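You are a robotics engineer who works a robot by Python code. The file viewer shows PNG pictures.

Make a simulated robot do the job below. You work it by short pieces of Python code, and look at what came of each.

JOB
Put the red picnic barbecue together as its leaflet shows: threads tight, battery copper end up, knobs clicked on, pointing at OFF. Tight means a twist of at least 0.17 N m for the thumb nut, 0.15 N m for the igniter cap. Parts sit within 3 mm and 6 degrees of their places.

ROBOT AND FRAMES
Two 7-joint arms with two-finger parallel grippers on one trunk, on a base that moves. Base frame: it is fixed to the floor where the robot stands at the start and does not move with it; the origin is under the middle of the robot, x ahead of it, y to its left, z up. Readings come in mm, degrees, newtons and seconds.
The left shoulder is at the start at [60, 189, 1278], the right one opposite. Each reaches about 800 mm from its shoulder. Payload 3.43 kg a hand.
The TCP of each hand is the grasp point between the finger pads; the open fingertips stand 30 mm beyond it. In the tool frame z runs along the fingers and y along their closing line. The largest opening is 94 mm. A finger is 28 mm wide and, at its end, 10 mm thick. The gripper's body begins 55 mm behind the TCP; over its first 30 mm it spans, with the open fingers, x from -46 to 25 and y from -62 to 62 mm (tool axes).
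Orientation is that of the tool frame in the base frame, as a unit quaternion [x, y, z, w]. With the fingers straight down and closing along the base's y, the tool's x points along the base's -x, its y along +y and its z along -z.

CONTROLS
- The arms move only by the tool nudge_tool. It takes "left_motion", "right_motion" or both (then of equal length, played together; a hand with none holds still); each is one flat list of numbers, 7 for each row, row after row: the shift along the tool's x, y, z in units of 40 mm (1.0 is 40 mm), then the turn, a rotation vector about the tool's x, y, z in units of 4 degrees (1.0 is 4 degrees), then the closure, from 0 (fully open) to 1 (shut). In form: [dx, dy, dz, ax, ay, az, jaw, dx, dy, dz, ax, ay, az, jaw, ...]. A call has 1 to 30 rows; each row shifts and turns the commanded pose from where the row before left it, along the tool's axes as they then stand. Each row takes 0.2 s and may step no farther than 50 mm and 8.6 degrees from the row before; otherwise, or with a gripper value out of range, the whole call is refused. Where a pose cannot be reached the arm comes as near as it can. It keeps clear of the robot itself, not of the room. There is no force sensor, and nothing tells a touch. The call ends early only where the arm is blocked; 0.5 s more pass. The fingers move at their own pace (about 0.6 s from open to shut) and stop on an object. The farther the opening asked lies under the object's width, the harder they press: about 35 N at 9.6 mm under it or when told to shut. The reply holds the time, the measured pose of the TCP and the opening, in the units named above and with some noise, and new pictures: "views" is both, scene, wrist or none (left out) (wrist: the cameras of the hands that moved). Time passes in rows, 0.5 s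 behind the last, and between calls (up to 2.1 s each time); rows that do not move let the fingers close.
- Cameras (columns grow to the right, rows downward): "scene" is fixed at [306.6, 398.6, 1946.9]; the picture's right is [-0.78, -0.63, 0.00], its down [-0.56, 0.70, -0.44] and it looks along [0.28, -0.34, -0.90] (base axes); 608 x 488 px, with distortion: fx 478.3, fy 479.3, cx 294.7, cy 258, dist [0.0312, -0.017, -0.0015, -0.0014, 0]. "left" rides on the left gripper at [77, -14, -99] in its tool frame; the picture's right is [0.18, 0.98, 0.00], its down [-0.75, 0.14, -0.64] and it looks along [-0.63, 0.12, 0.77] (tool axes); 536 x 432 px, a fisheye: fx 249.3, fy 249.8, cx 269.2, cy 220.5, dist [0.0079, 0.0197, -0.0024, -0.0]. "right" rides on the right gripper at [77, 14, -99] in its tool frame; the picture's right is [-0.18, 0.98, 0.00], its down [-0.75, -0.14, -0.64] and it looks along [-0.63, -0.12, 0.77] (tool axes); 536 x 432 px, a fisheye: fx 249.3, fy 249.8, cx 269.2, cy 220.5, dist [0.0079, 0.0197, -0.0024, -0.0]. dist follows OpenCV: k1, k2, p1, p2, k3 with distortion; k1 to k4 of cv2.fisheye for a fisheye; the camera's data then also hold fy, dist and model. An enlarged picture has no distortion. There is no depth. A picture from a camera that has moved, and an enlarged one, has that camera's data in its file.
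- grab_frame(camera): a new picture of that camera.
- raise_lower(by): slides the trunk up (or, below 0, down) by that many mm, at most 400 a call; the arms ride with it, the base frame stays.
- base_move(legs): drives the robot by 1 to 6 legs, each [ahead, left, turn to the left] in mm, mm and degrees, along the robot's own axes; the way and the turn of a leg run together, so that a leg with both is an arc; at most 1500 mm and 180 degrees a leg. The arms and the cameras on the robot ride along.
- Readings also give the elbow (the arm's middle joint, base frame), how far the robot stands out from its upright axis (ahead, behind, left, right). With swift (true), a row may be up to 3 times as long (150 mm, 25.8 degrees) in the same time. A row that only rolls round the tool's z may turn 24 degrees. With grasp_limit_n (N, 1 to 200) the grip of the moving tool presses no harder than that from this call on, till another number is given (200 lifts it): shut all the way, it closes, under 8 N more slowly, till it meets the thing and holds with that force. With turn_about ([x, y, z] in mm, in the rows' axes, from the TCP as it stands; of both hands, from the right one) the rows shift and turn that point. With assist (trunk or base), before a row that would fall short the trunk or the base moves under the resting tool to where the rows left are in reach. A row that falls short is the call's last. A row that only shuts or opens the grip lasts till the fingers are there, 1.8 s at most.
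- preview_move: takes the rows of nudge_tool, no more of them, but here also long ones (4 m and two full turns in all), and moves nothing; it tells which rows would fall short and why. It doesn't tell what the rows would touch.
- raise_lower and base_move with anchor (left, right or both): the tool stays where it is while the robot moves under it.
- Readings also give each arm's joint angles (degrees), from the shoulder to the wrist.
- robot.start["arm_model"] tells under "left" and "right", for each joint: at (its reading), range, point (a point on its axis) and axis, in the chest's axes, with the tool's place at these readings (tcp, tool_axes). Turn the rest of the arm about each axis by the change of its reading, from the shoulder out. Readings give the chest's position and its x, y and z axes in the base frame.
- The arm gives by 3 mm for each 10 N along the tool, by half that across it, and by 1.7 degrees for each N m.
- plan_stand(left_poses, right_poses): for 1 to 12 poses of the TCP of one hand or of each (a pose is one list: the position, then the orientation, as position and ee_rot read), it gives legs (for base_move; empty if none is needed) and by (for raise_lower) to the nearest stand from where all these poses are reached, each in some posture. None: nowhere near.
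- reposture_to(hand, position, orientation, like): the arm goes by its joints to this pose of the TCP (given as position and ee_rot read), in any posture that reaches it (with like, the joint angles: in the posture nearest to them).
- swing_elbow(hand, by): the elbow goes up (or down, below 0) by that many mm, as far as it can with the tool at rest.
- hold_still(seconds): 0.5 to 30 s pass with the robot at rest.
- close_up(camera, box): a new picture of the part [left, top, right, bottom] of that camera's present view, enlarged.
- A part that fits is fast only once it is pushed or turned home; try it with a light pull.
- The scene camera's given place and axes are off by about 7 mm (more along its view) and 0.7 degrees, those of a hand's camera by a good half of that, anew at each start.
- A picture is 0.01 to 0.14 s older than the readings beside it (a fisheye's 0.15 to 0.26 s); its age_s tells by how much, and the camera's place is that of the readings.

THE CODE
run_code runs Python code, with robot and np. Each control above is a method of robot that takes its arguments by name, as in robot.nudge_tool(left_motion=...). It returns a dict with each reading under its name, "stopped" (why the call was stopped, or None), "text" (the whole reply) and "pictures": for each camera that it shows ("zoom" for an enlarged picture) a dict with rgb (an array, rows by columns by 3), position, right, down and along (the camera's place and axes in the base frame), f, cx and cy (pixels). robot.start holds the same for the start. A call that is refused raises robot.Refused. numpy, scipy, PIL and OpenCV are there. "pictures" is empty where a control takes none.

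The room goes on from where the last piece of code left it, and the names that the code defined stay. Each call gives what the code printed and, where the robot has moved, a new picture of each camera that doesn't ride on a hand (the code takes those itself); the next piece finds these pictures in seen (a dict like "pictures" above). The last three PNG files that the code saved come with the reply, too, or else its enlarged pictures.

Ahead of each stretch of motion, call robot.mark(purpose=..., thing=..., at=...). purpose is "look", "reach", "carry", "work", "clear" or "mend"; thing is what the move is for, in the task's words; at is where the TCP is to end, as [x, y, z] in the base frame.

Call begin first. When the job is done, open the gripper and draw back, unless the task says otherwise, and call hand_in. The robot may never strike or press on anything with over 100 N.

Request:
begin()

```text
The code runs in /workdir/runs/start0.
time_s: 0.0
left_position: [326.9, 425.3, 1185.5]
left_ee_rot: [-0.001, 1.0, 0.0, -0.001]
left_opening: 94.1
left_joint angles: [41.6, 18.7, 4.0, 113.3, 0.0, 44.1, -41.5]
left_elbow: [167.3, 284.1, 1559.7]
right_position: [315.5, -438.0, 1133.2]
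right_ee_rot: [0.001, 1.0, 0.0, -0.001]
right_opening: 94.0
right_joint angles: [44.4, 19.1, 16.1, 109.3, 0.0, 35.6, -44.4]
right_elbow: [183.4, -307.7, 1539.3]
trunk travel left (down, up): [-850.0, 140.0]
robot x, y, heading: [3.0, -2.4, -0.0]
stands out: [383.0, 230.0, 488.0, 501.0]
chest position: [1.1, -0.7, 1277.6]
chest axes: [[1.0, 0.0, -0.001], [0.0, 1.0, 0.0001], [0.001, -0.0001, 1.0]]
at 0 s; pictures: scene
```

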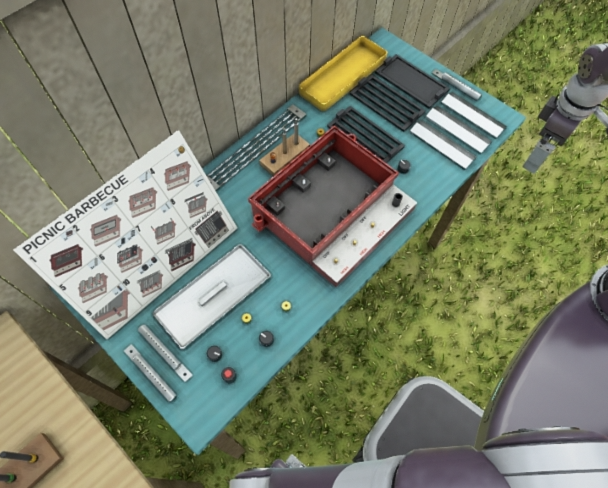

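```python
print(robot.start.keys())
print(robot.start['text'])
print(robot.start['arm_model'])
from PIL import Image
def save(p,name,scale=1):
    im=Image.fromarray(p['rgb'] if isinstance(p,dict) else p)
    if scale!=1: im=im.resize((int(im.width*scale),int(im.height*scale)),Image.LANCZOS)
    im.save(name)
r=robot.close_up(camera='scene',box=[10,120,250,345])
print(r['text'])
print({k:v for k,v in r['pictures']['zoom'].items() if k!='rgb'}, r['pictures']['zoom']['rgb'].shape)
save(r['pictures']['zoom'],'a.png')
```

```text
dict_keys(['stopped', 'text', 'time_s', 'left_position', 'left_ee_rot', 'left_opening', 'left_joint angles', 'left_elbow', 'right_position', 'right_ee_rot', 'right_opening', 'right_joint angles', 'right_elbow', 'trunk travel left (down, up)', 'robot x, y, heading', 'stands out', 'chest position', 'chest axes', 'pictures', 'arm_model'])
time_s: 0.0
left_position: [326.9, 425.3, 1185.5]
left_ee_rot: [-0.001, 1.0, 0.0, -0.001]
left_opening: 94.1
left_joint angles: [41.6, 18.7, 4.0, 113.3, 0.0, 44.1, -41.5]
left_elbow: [167.3, 284.1, 1559.7]
right_position: [315.5, -438.0, 1133.2]
right_ee_rot: [0.001, 1.0, 0.0, -0.001]
right_opening: 94.0
right_joint angles: [44.4, 19.1, 16.1, 109.3, 0.0, 35.6, -44.4]
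right_elbow: [183.4, -307.7, 1539.3]
trunk travel left (down, up): [-850.0, 140.0]
robot x, y, heading: [3.0, -2.4, -0.0]
stands out: [383.0, 230.0, 488.0, 501.0]
chest position: [1.1, -0.7, 1277.6]
chest axes: [[1.0, 0.0, -0.001], [0.0, 1.0, 0.0001], [0.001, -0.0001, 1.0]]
{'left': {'at': [41.55, 18.72, 3.97, 113.25, -0.03, 44.05, -41.54], 'range': [[-129.0, 129.0], [-18.0, 155.0], [-26.0, 95.0], [2.0, 147.0], [-164.0, 164.0], [-115.0, 55.0], [-172.0, 172.0]], 'point': [[58.8, 188.9, -99.6], [58.7, 188.9, 0.4], [96.7, 222.7, 150.8], [166.4, 284.6, 284.0], [230.1, 341.1, 246.0], [325.9, 425.9, 113.9], [326.0, 425.9, 43.9]], 'axis': [[-0.001, 0.0001, 1.0], [-0.6633, 0.7483, -0.0007], [-0.6633, 0.7483, -0.0007], [-0.6633, 0.7483, -0.0007], [-0.5211, -0.4612, 0.7182], [-0.6631, 0.7485, -0.0004], [-0.0008, -0.0002, 1.0]], 'slides': [False, False, False, False, False, False, False], 'tcp': [326.1, 425.9, -91.1], 'tool_axes': [[-1.0, 0.0, -0.0008], [0.0, 1.0, 0.0002], [0.0008, 0.0002, -1.0]]}, 'right': {'at': [44.38, 19.08, 16.08, 109.25, -0.01, 35.58, -44.39], 'range': [[-129.0, 129.0], [-18.0, 155.0], [-26.0, 95.0], [2.0, 147.0], [-164.0, 164.0], [-115.0, 55.0], [-172.0, 172.0]], 'point': [[58.8, -188.7, -99.5], [58.7, -188.7, 0.5], [95.7, -225.0, 150.5], [181.2, -308.8, 260.5], [237.4, -363.8, 210.3], [314.0, -438.6, 60.8], [314.1, -438.6, -9.2]], 'axis': [[0.001, -0.0001, -1.0], [0.6995, 0.7147, 0.0006], [0.6995, 0.7147, 0.0006], [0.6995, 0.7147, 0.0006], [0.4166, -0.407, -0.8129], [0.6994, 0.7147, 0.0006], [0.0009, -0.0001, -1.0]], 'slides': [False, False, False, False, False, False, False], 'tcp': [314.2, -438.7, -144.2], 'tool_axes': [[-1.0, -0.0001, -0.0009], [-0.0001, 1.0, -0.0001], [0.0009, -0.0001, -1.0]]}}
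2.17 times; it has an f, cx and cy of its own
{'position': array([ 306.6,  398.6, 1946.9]), 'right': array([-0.7767, -0.6298,  0.    ]), 'down': array([-0.565 ,  0.6968, -0.4418]), 'along': array([ 0.2782, -0.3431, -0.8971]), 'f': 1039.5, 'cx': 658.1, 'cy': 297.8, 'age_s': 0.029} (486, 608, 3)
at 0 s; pictures: a.png
```

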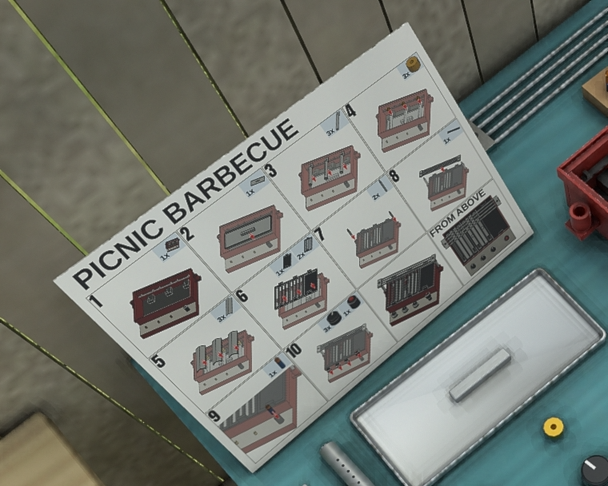

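```python
import cv2
def zoom(box,cam='scene'):
    r=robot.close_up(camera=cam,box=[int(b) for b in box]); return r['pictures']['zoom']
SC=robot.start['pictures']['scene']
print({k:v for k,v in SC.items() if k!='rgb'})
def ray(p,u,v):
    u=np.asarray(u,float);v=np.asarray(v,float)
    if 'dist' in p and p.get('dist') is not None and np.any(np.array(p['dist'])!=0):
        K=np.array([[p['f'],0,p['cx']],[0,p.get('fy',p['f']),p['cy']],[0,0,1.]])
        pts=np.array([[[float(u),float(v)]]])
        if 'fish' in str(p.get('model','')):
            q=cv2.fisheye.undistortPoints(pts,K,np.array(p['dist'],float))[0,0]
        else: q=cv2.undistortPoints(pts,K,np.array(p['dist'],float))[0,0]
        x,y=q
    else:
        x=(u-p['cx'])/p['f'];y=(v-p['cy'])/p.get('fy',p['f'])
    d=np.array(p['right'])*x+np.array(p['down'])*y+np.array(p['along'])
    return np.array(p['position'],float),d/np.linalg.norm(d)
def onz(p,u,v,z):
    o,d=ray(p,u,v); return o+d*(z-o[2])/d[2]
def proj(p,X):
    X=np.atleast_2d(np.array(X,float))-np.array(p['position'])
    R=np.array([p['right'],p['down'],p['along']]); c=X@R.T
    if 'dist' in p and p.get('dist') is not None and np.any(np.array(p['dist'])!=0):
        K=np.array([[p['f'],0,p['cx']],[0,p.get('fy',p['f']),p['cy']],[0,0,1.]])
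        if 'fish' in str(p.get('model','')):
            q=cv2.fisheye.projectPoints(c.reshape(-1,1,3),np.zeros(3),np.zeros(3),K,np.array(p['dist'],float))[0].reshape(-1,2)
        else: q=cv2.projectPoints(c.reshape(-1,1,3),np.zeros(3),np.zeros(3),K,np.array(p['dist'],float))[0].reshape(-1,2)
    else:
        q=np.stack([p['cx']+p['f']*c[:,0]/c[:,2],p['cy']+p.get('fy',p['f'])*c[:,1]/c[:,2]],1)
    return q
tiles=[]
for (x,y) in [(20,215),(75,175),(130,130),(60,260),(110,220),(150,180)]:
    z=zoom([x,y,x+100,y+81]); tiles.append(z)
print(z['f'],z['rgb'].shape)
def rot(z,ang=-32,s=1.5):
    im=Image.fromarray(z['rgb']); im=im.resize((int(im.width*s),int(im.height*s)),Image.LANCZOS)
    return im.rotate(ang,Image.BICUBIC,expand=True)
for i in range(3): rot(tiles[i]).save(f't{i}.png')
```

```text
{'position': array([ 306.6,  398.6, 1946.9]), 'right': array([-0.7767, -0.6298,  0.    ]), 'down': array([-0.565 ,  0.6968, -0.4418]), 'along': array([ 0.2782, -0.3431, -0.8971]), 'f': 478.3, 'cx': 294.7, 'cy': 258.0, 'fy': 479.3, 'dist': array([ 0.0312, -0.017 , -0.0015, -0.0014,  0.    ]), 'model': 'radial', 'age_s': 0.029}
2884.1 (486, 608, 3)
at 0 s; pictures: t0.png, t1.png, t2.png
```

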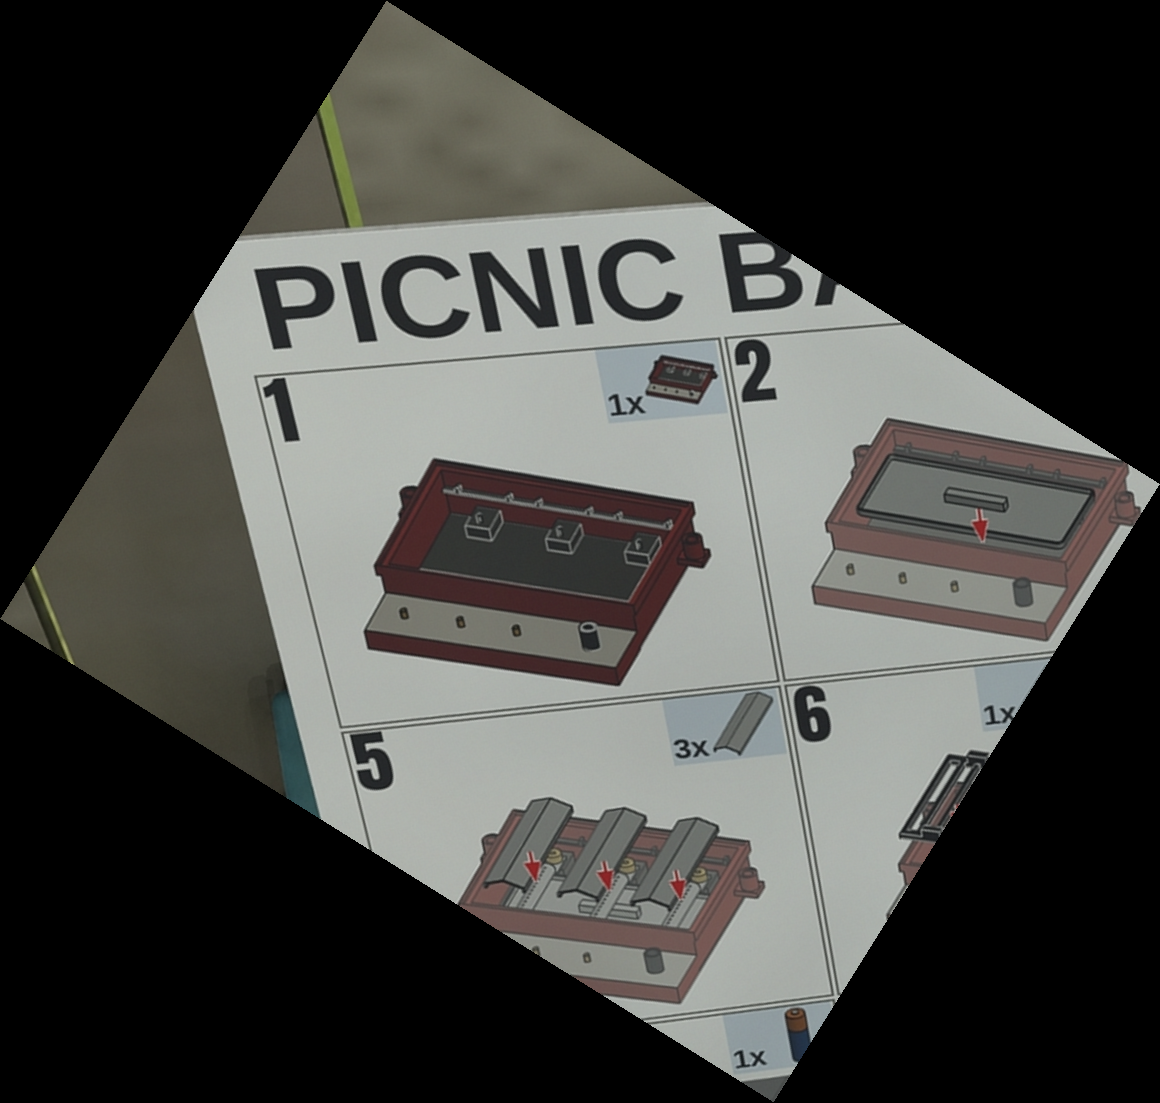

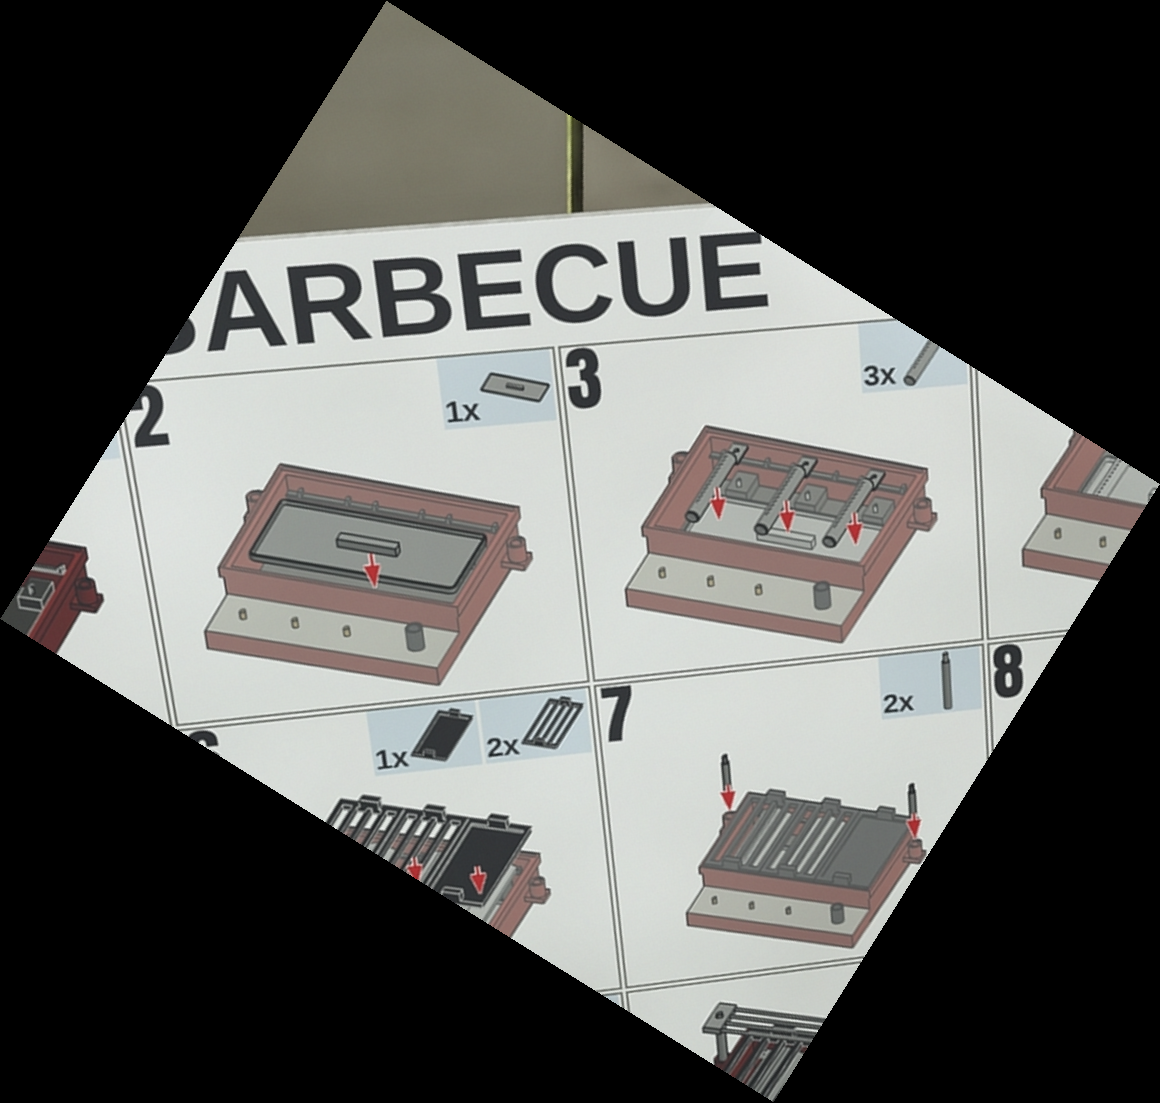

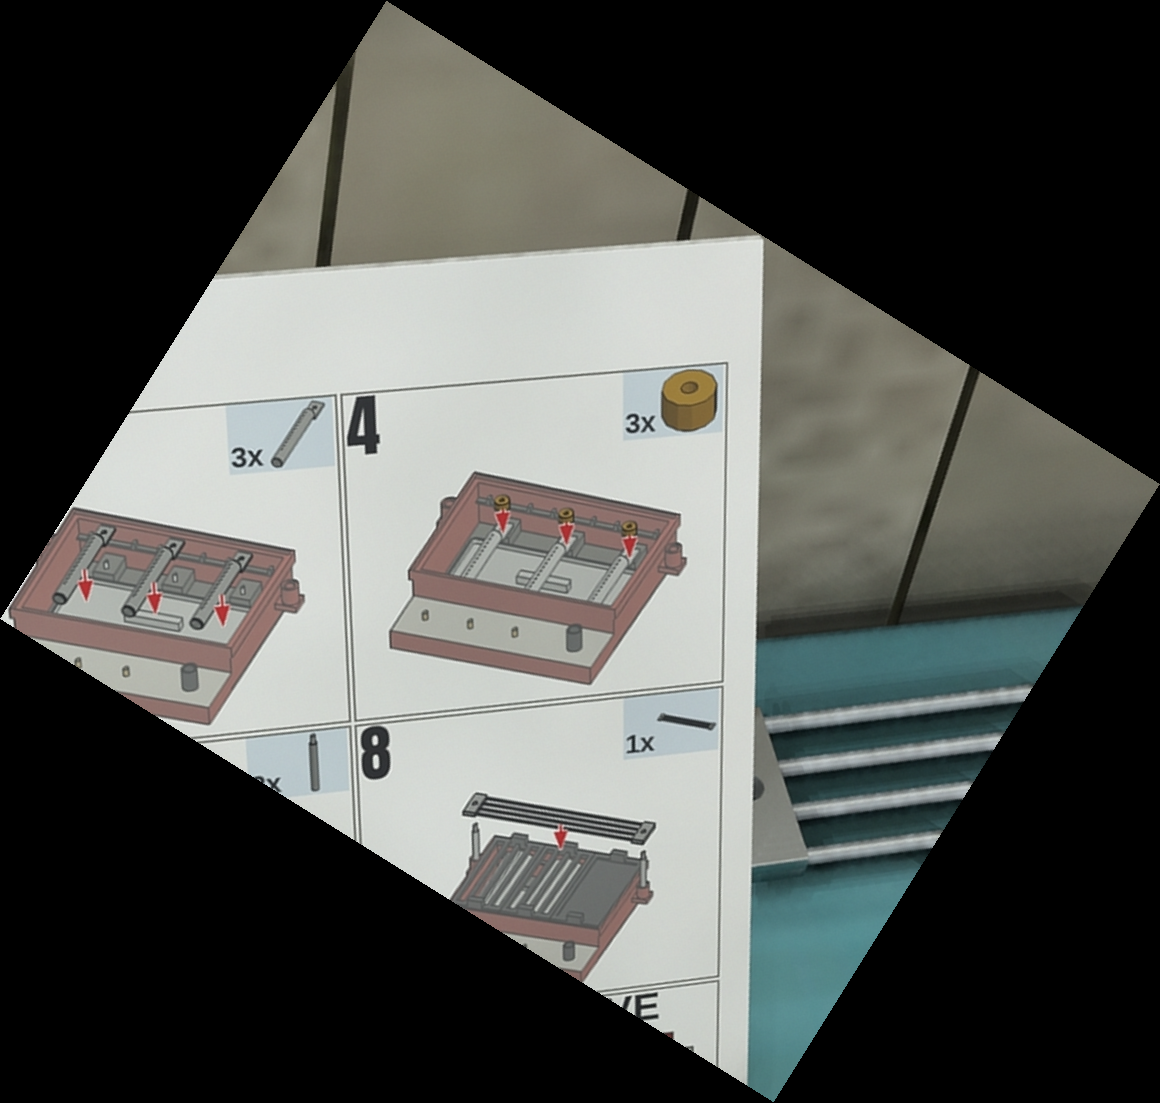

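```python
for i in range(3): rot(tiles[i+3]).save(f't{i}.png')
```

```text
at 0 s; pictures: t0.png, t1.png, t2.png
```

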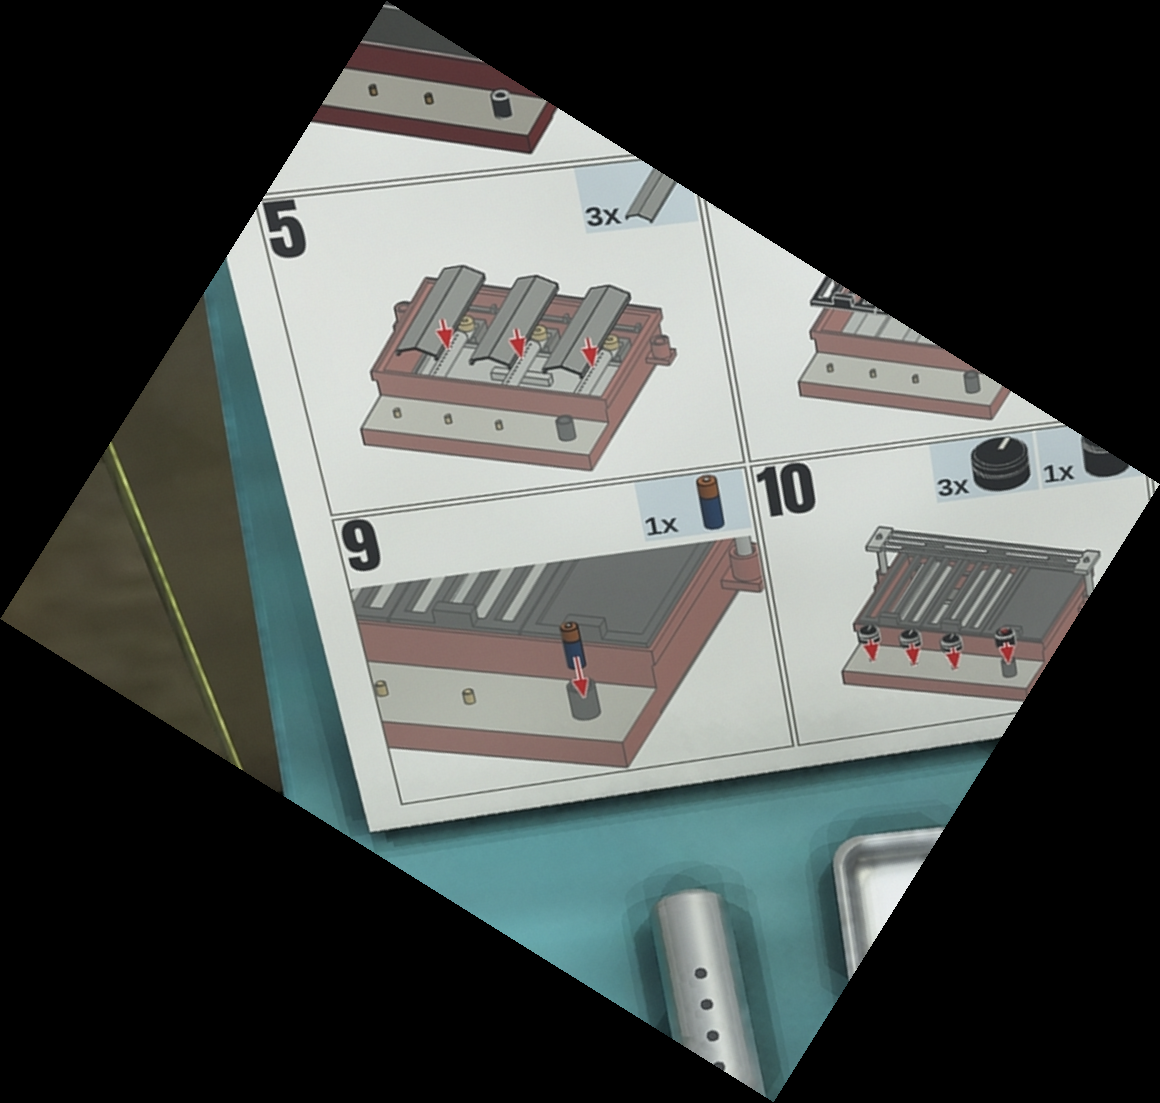

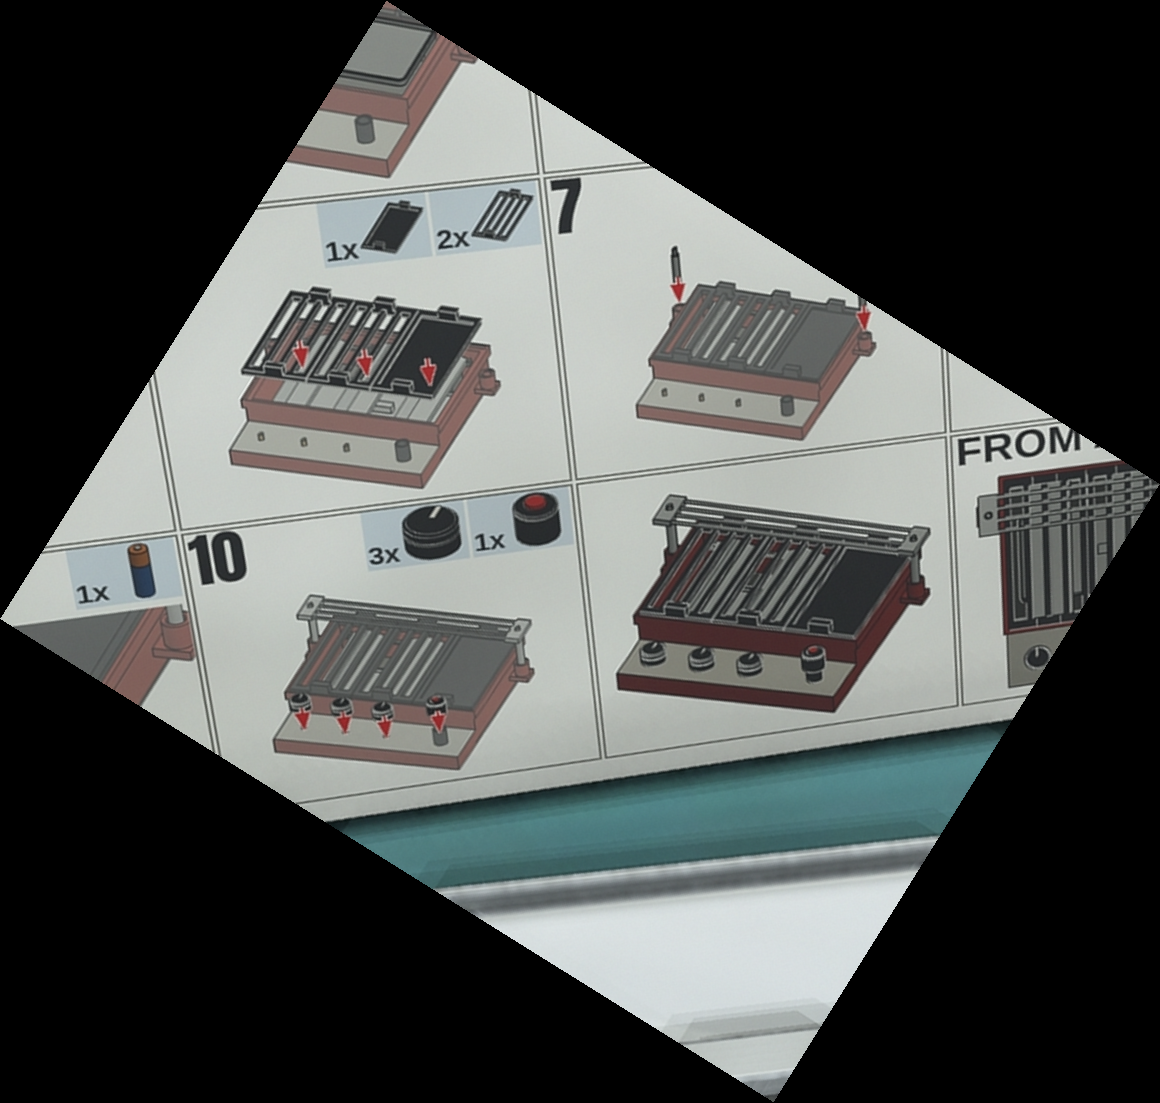

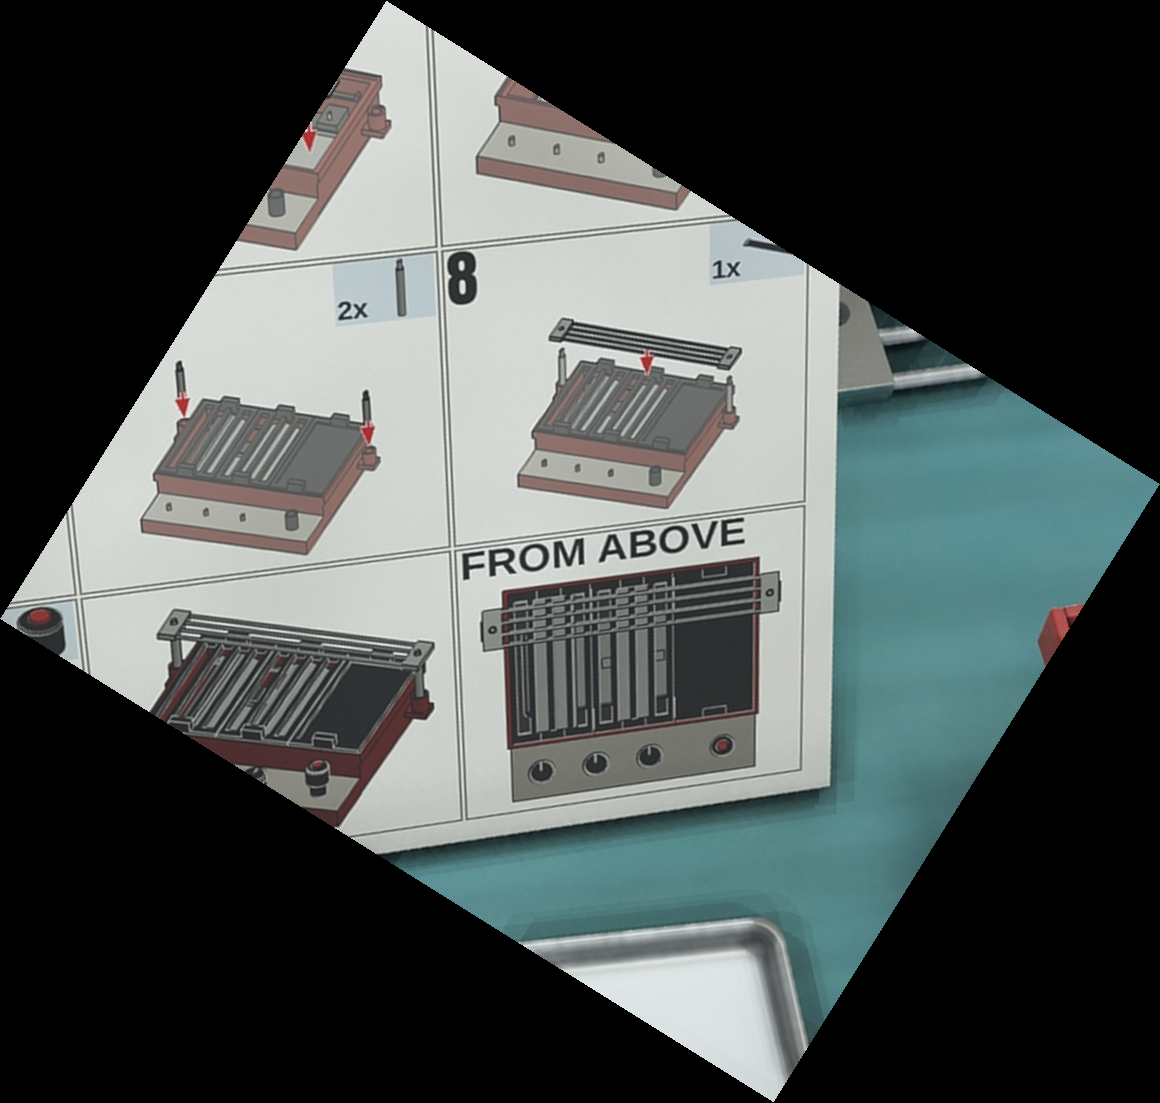

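```python
save(zoom([240,110,430,290]),'t0.png',2)
save(zoom([290,20,530,200]),'t1.png',2)
save(zoom([110,230,310,420]),'t2.png',2)
```

```text
at 0 s; pictures: t0.png, t1.png, t2.png
```

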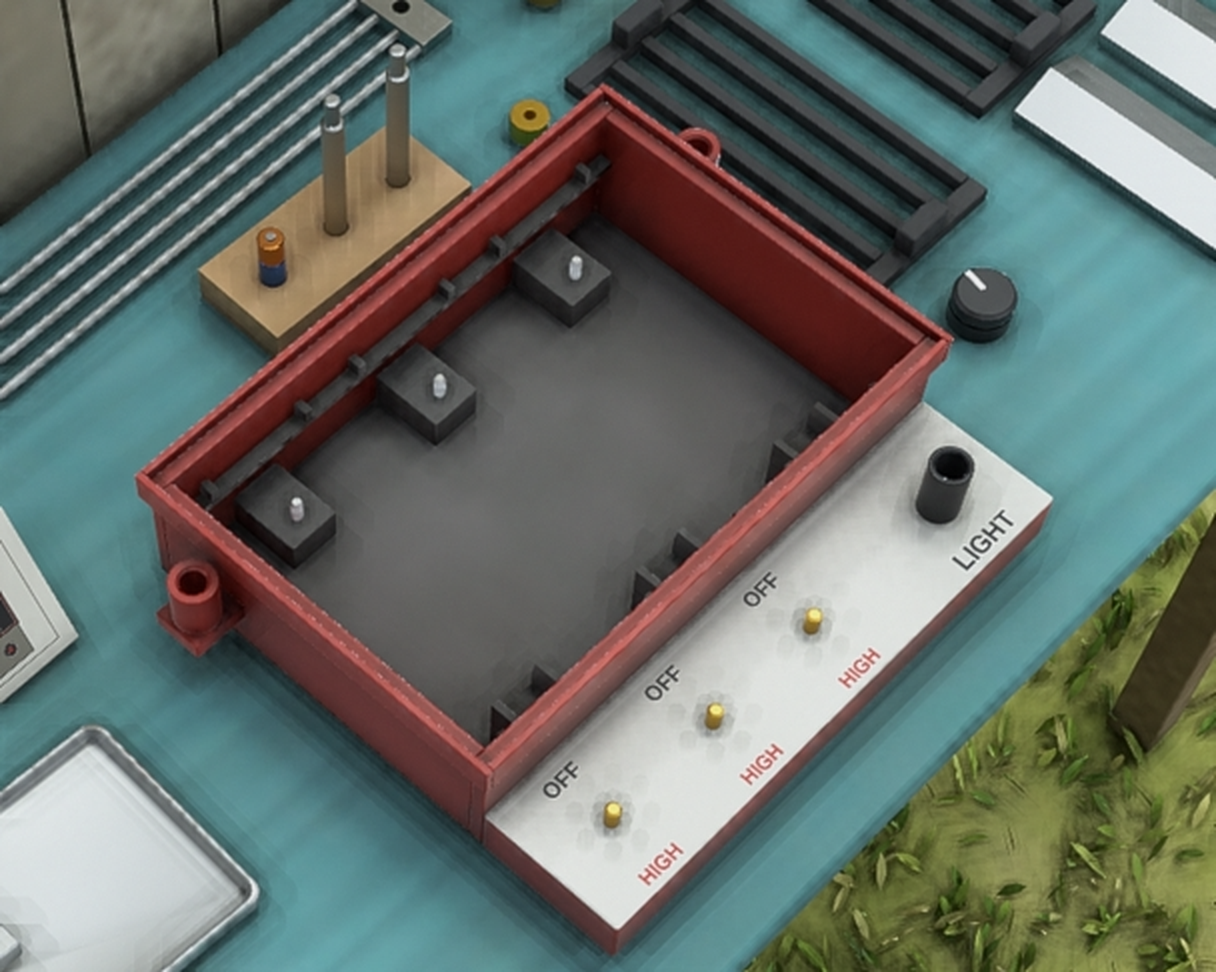

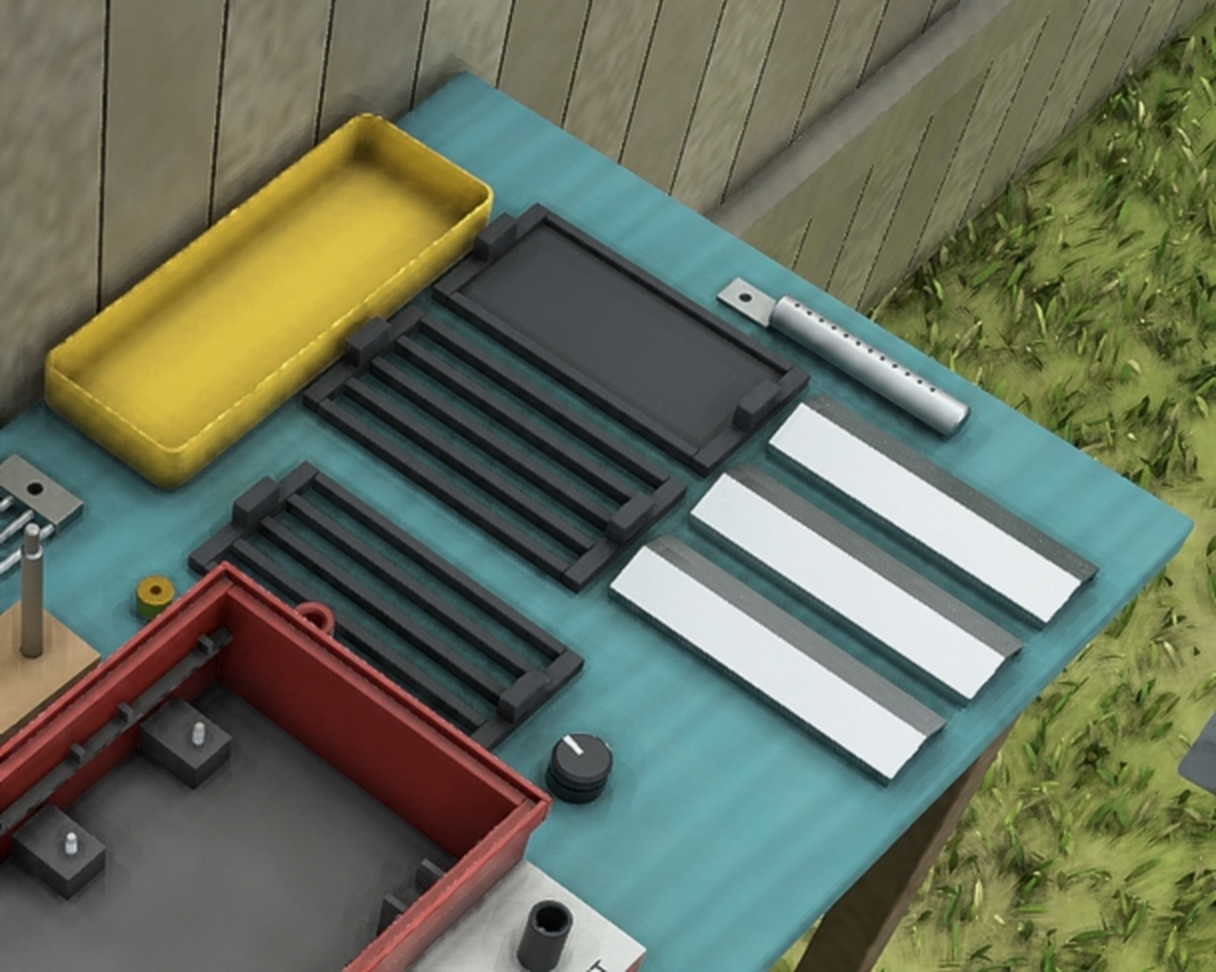

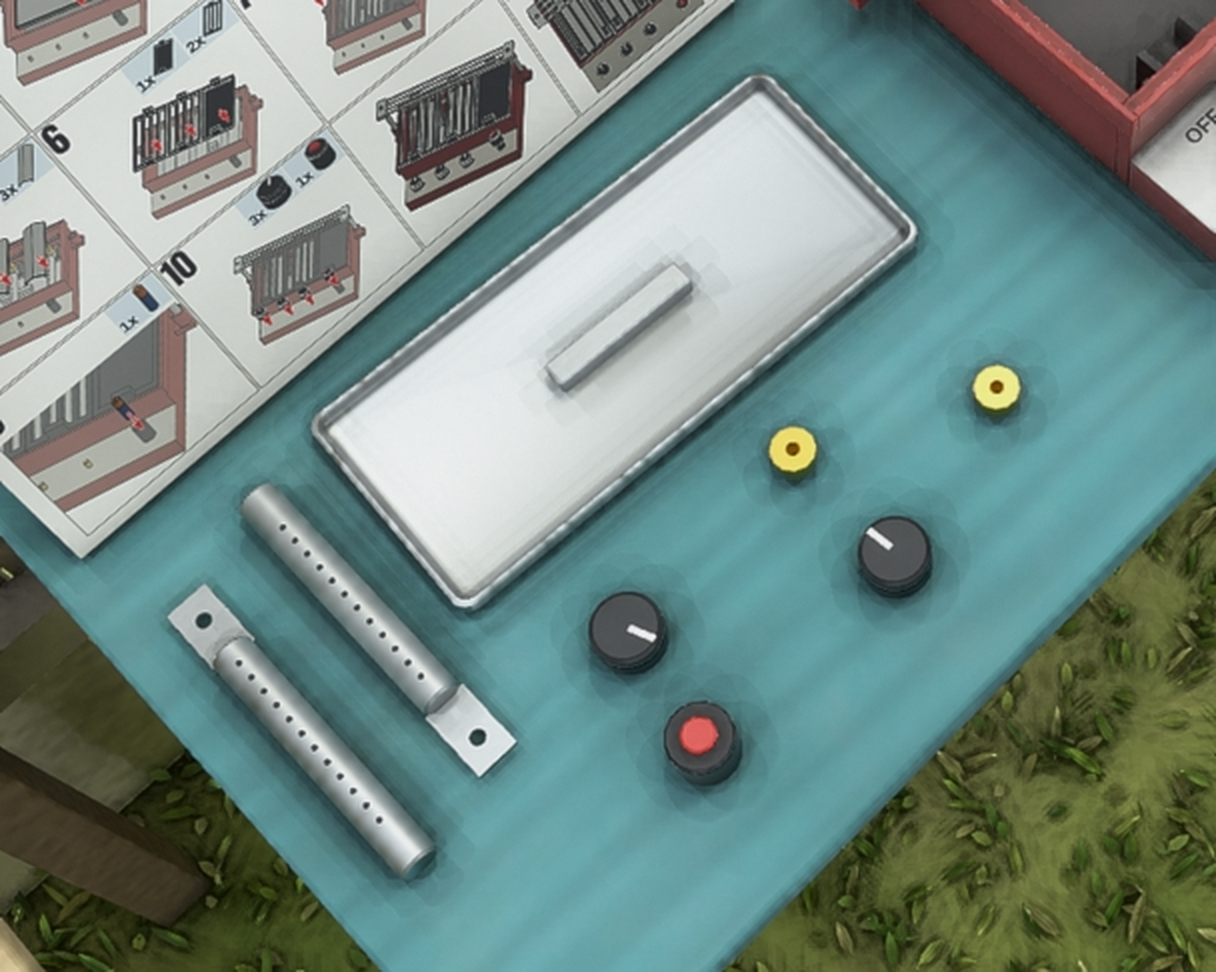

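```python
L0=robot.grab_frame(camera='left')['pictures']['left']; R0=robot.grab_frame(camera='right')['pictures']['right']
print({k:v for k,v in L0.items() if k!='rgb'});print({k:v for k,v in R0.items() if k!='rgb'})
save(L0,'t0.png',2);save(R0,'t1.png',2)
```

```text
{'position': array([ 251.2,  411.3, 1284.9]), 'right': array([-1.855e-01,  9.826e-01,  6.000e-04]), 'down': array([0.7542, 0.1419, 0.6413]), 'along': array([ 0.63  ,  0.1194, -0.7674]), 'f': 249.3, 'cx': 269.2, 'cy': 220.5, 'fy': 249.8, 'dist': array([ 0.0079,  0.0197, -0.0024, -0.    ]), 'model': 'fisheye', 'age_s': 0.212}
{'position': array([ 239.2, -423.5, 1230.6]), 'right': array([ 1.842e-01,  9.829e-01, -5.000e-04]), 'down': array([ 0.7545, -0.141 ,  0.641 ]), 'along': array([ 0.6301, -0.1184, -0.7674]), 'f': 249.3, 'cx': 269.2, 'cy': 220.5, 'fy': 249.8, 'dist': array([ 0.0079,  0.0197, -0.0024, -0.    ]), 'model': 'fisheye', 'age_s': 0.209}
at 0 s; pictures: t0.png, t1.png
```

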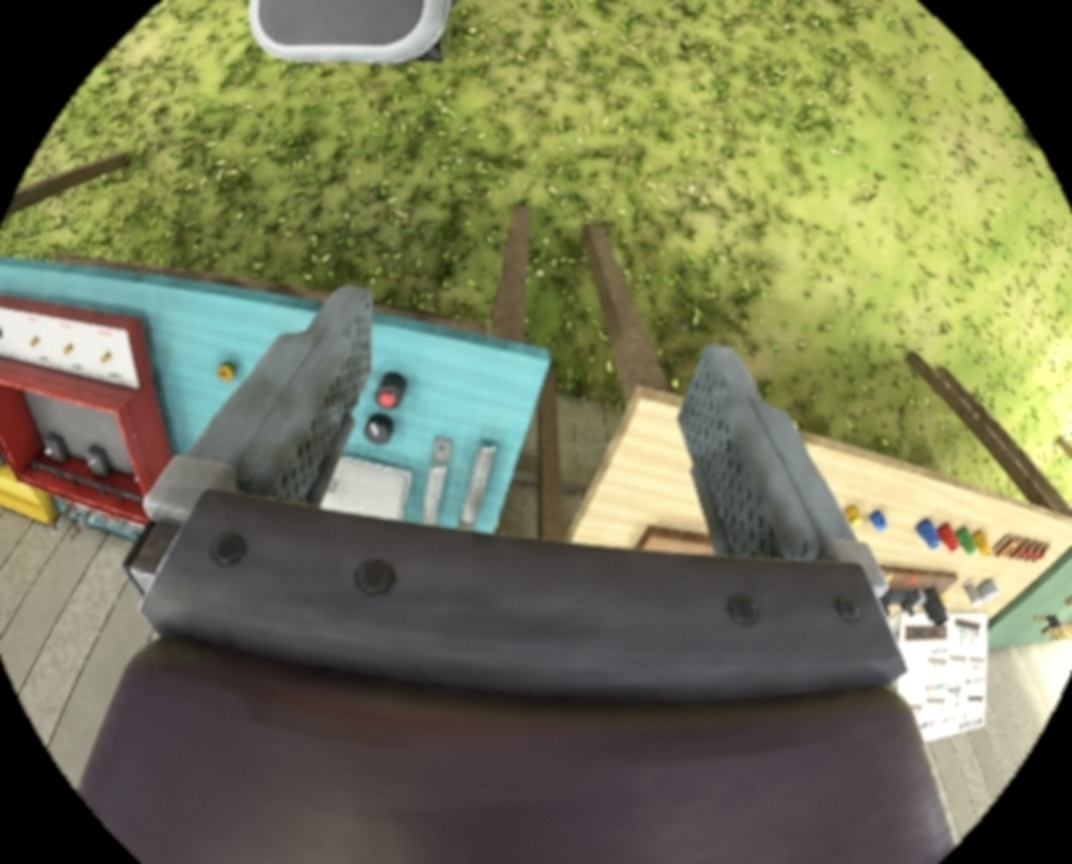

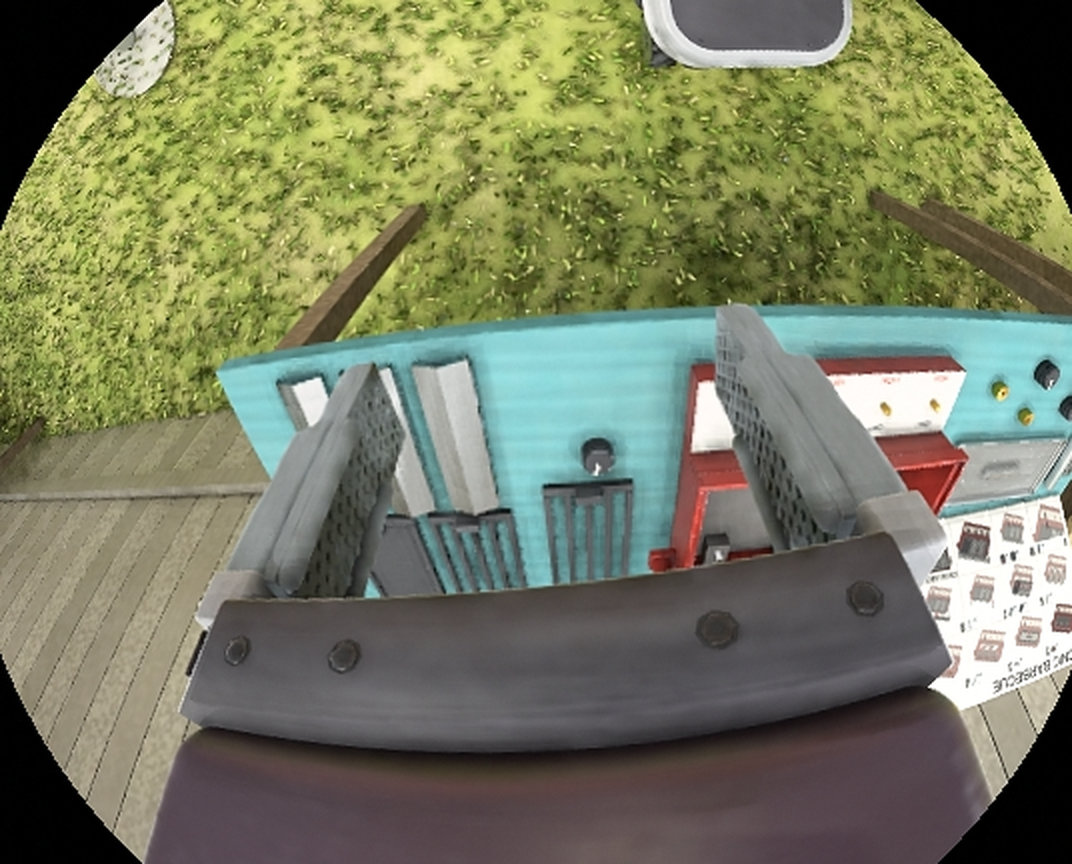

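```python
def tri(*obs):
    A=np.zeros((3,3));b=np.zeros(3);rs=[]
    for p,u,v in obs:
        o,d=ray(p,u,v);M=np.eye(3)-np.outer(d,d);A+=M;b+=M@o;rs.append((o,M))
    X=np.linalg.solve(A,b)
    return X.round(1),[round(float(np.linalg.norm(M@(X-o))),1) for o,M in rs]
print(tri((SC,196,452),(L0,274,176)))
print(tri((SC,525,119),(R0,109,185)))
print(tri((SC,229,374),(L0,193.5,199.5)))
print(tri((SC,286,305),(L0,113,186.5),(R0,501,196)))
ZL1=zoom([0,120,140,260],'left');ZL2=zoom([150,150,290,270],'left');ZR1=zoom([330,150,536,300],'right');ZR2=zoom([100,160,340,310],'right')
save(ZL1,'t0.png',2);save(ZR1,'t1.png',2);save(ZR2,'t2.png',2)
```

```text
(array([534.6, 474. , 775.6]), [2.5, 2.5])
(array([ 402.4, -792.3,  852.1]), [6.8, 6.8])
(array([577.5, 303.9, 852.8]), [1.8, 1.8])
(array([579.9,  97.2, 849.2]), [6.4, 5.6, 2.6])
at 0 s; pictures: t0.png, t1.png, t2.png
```

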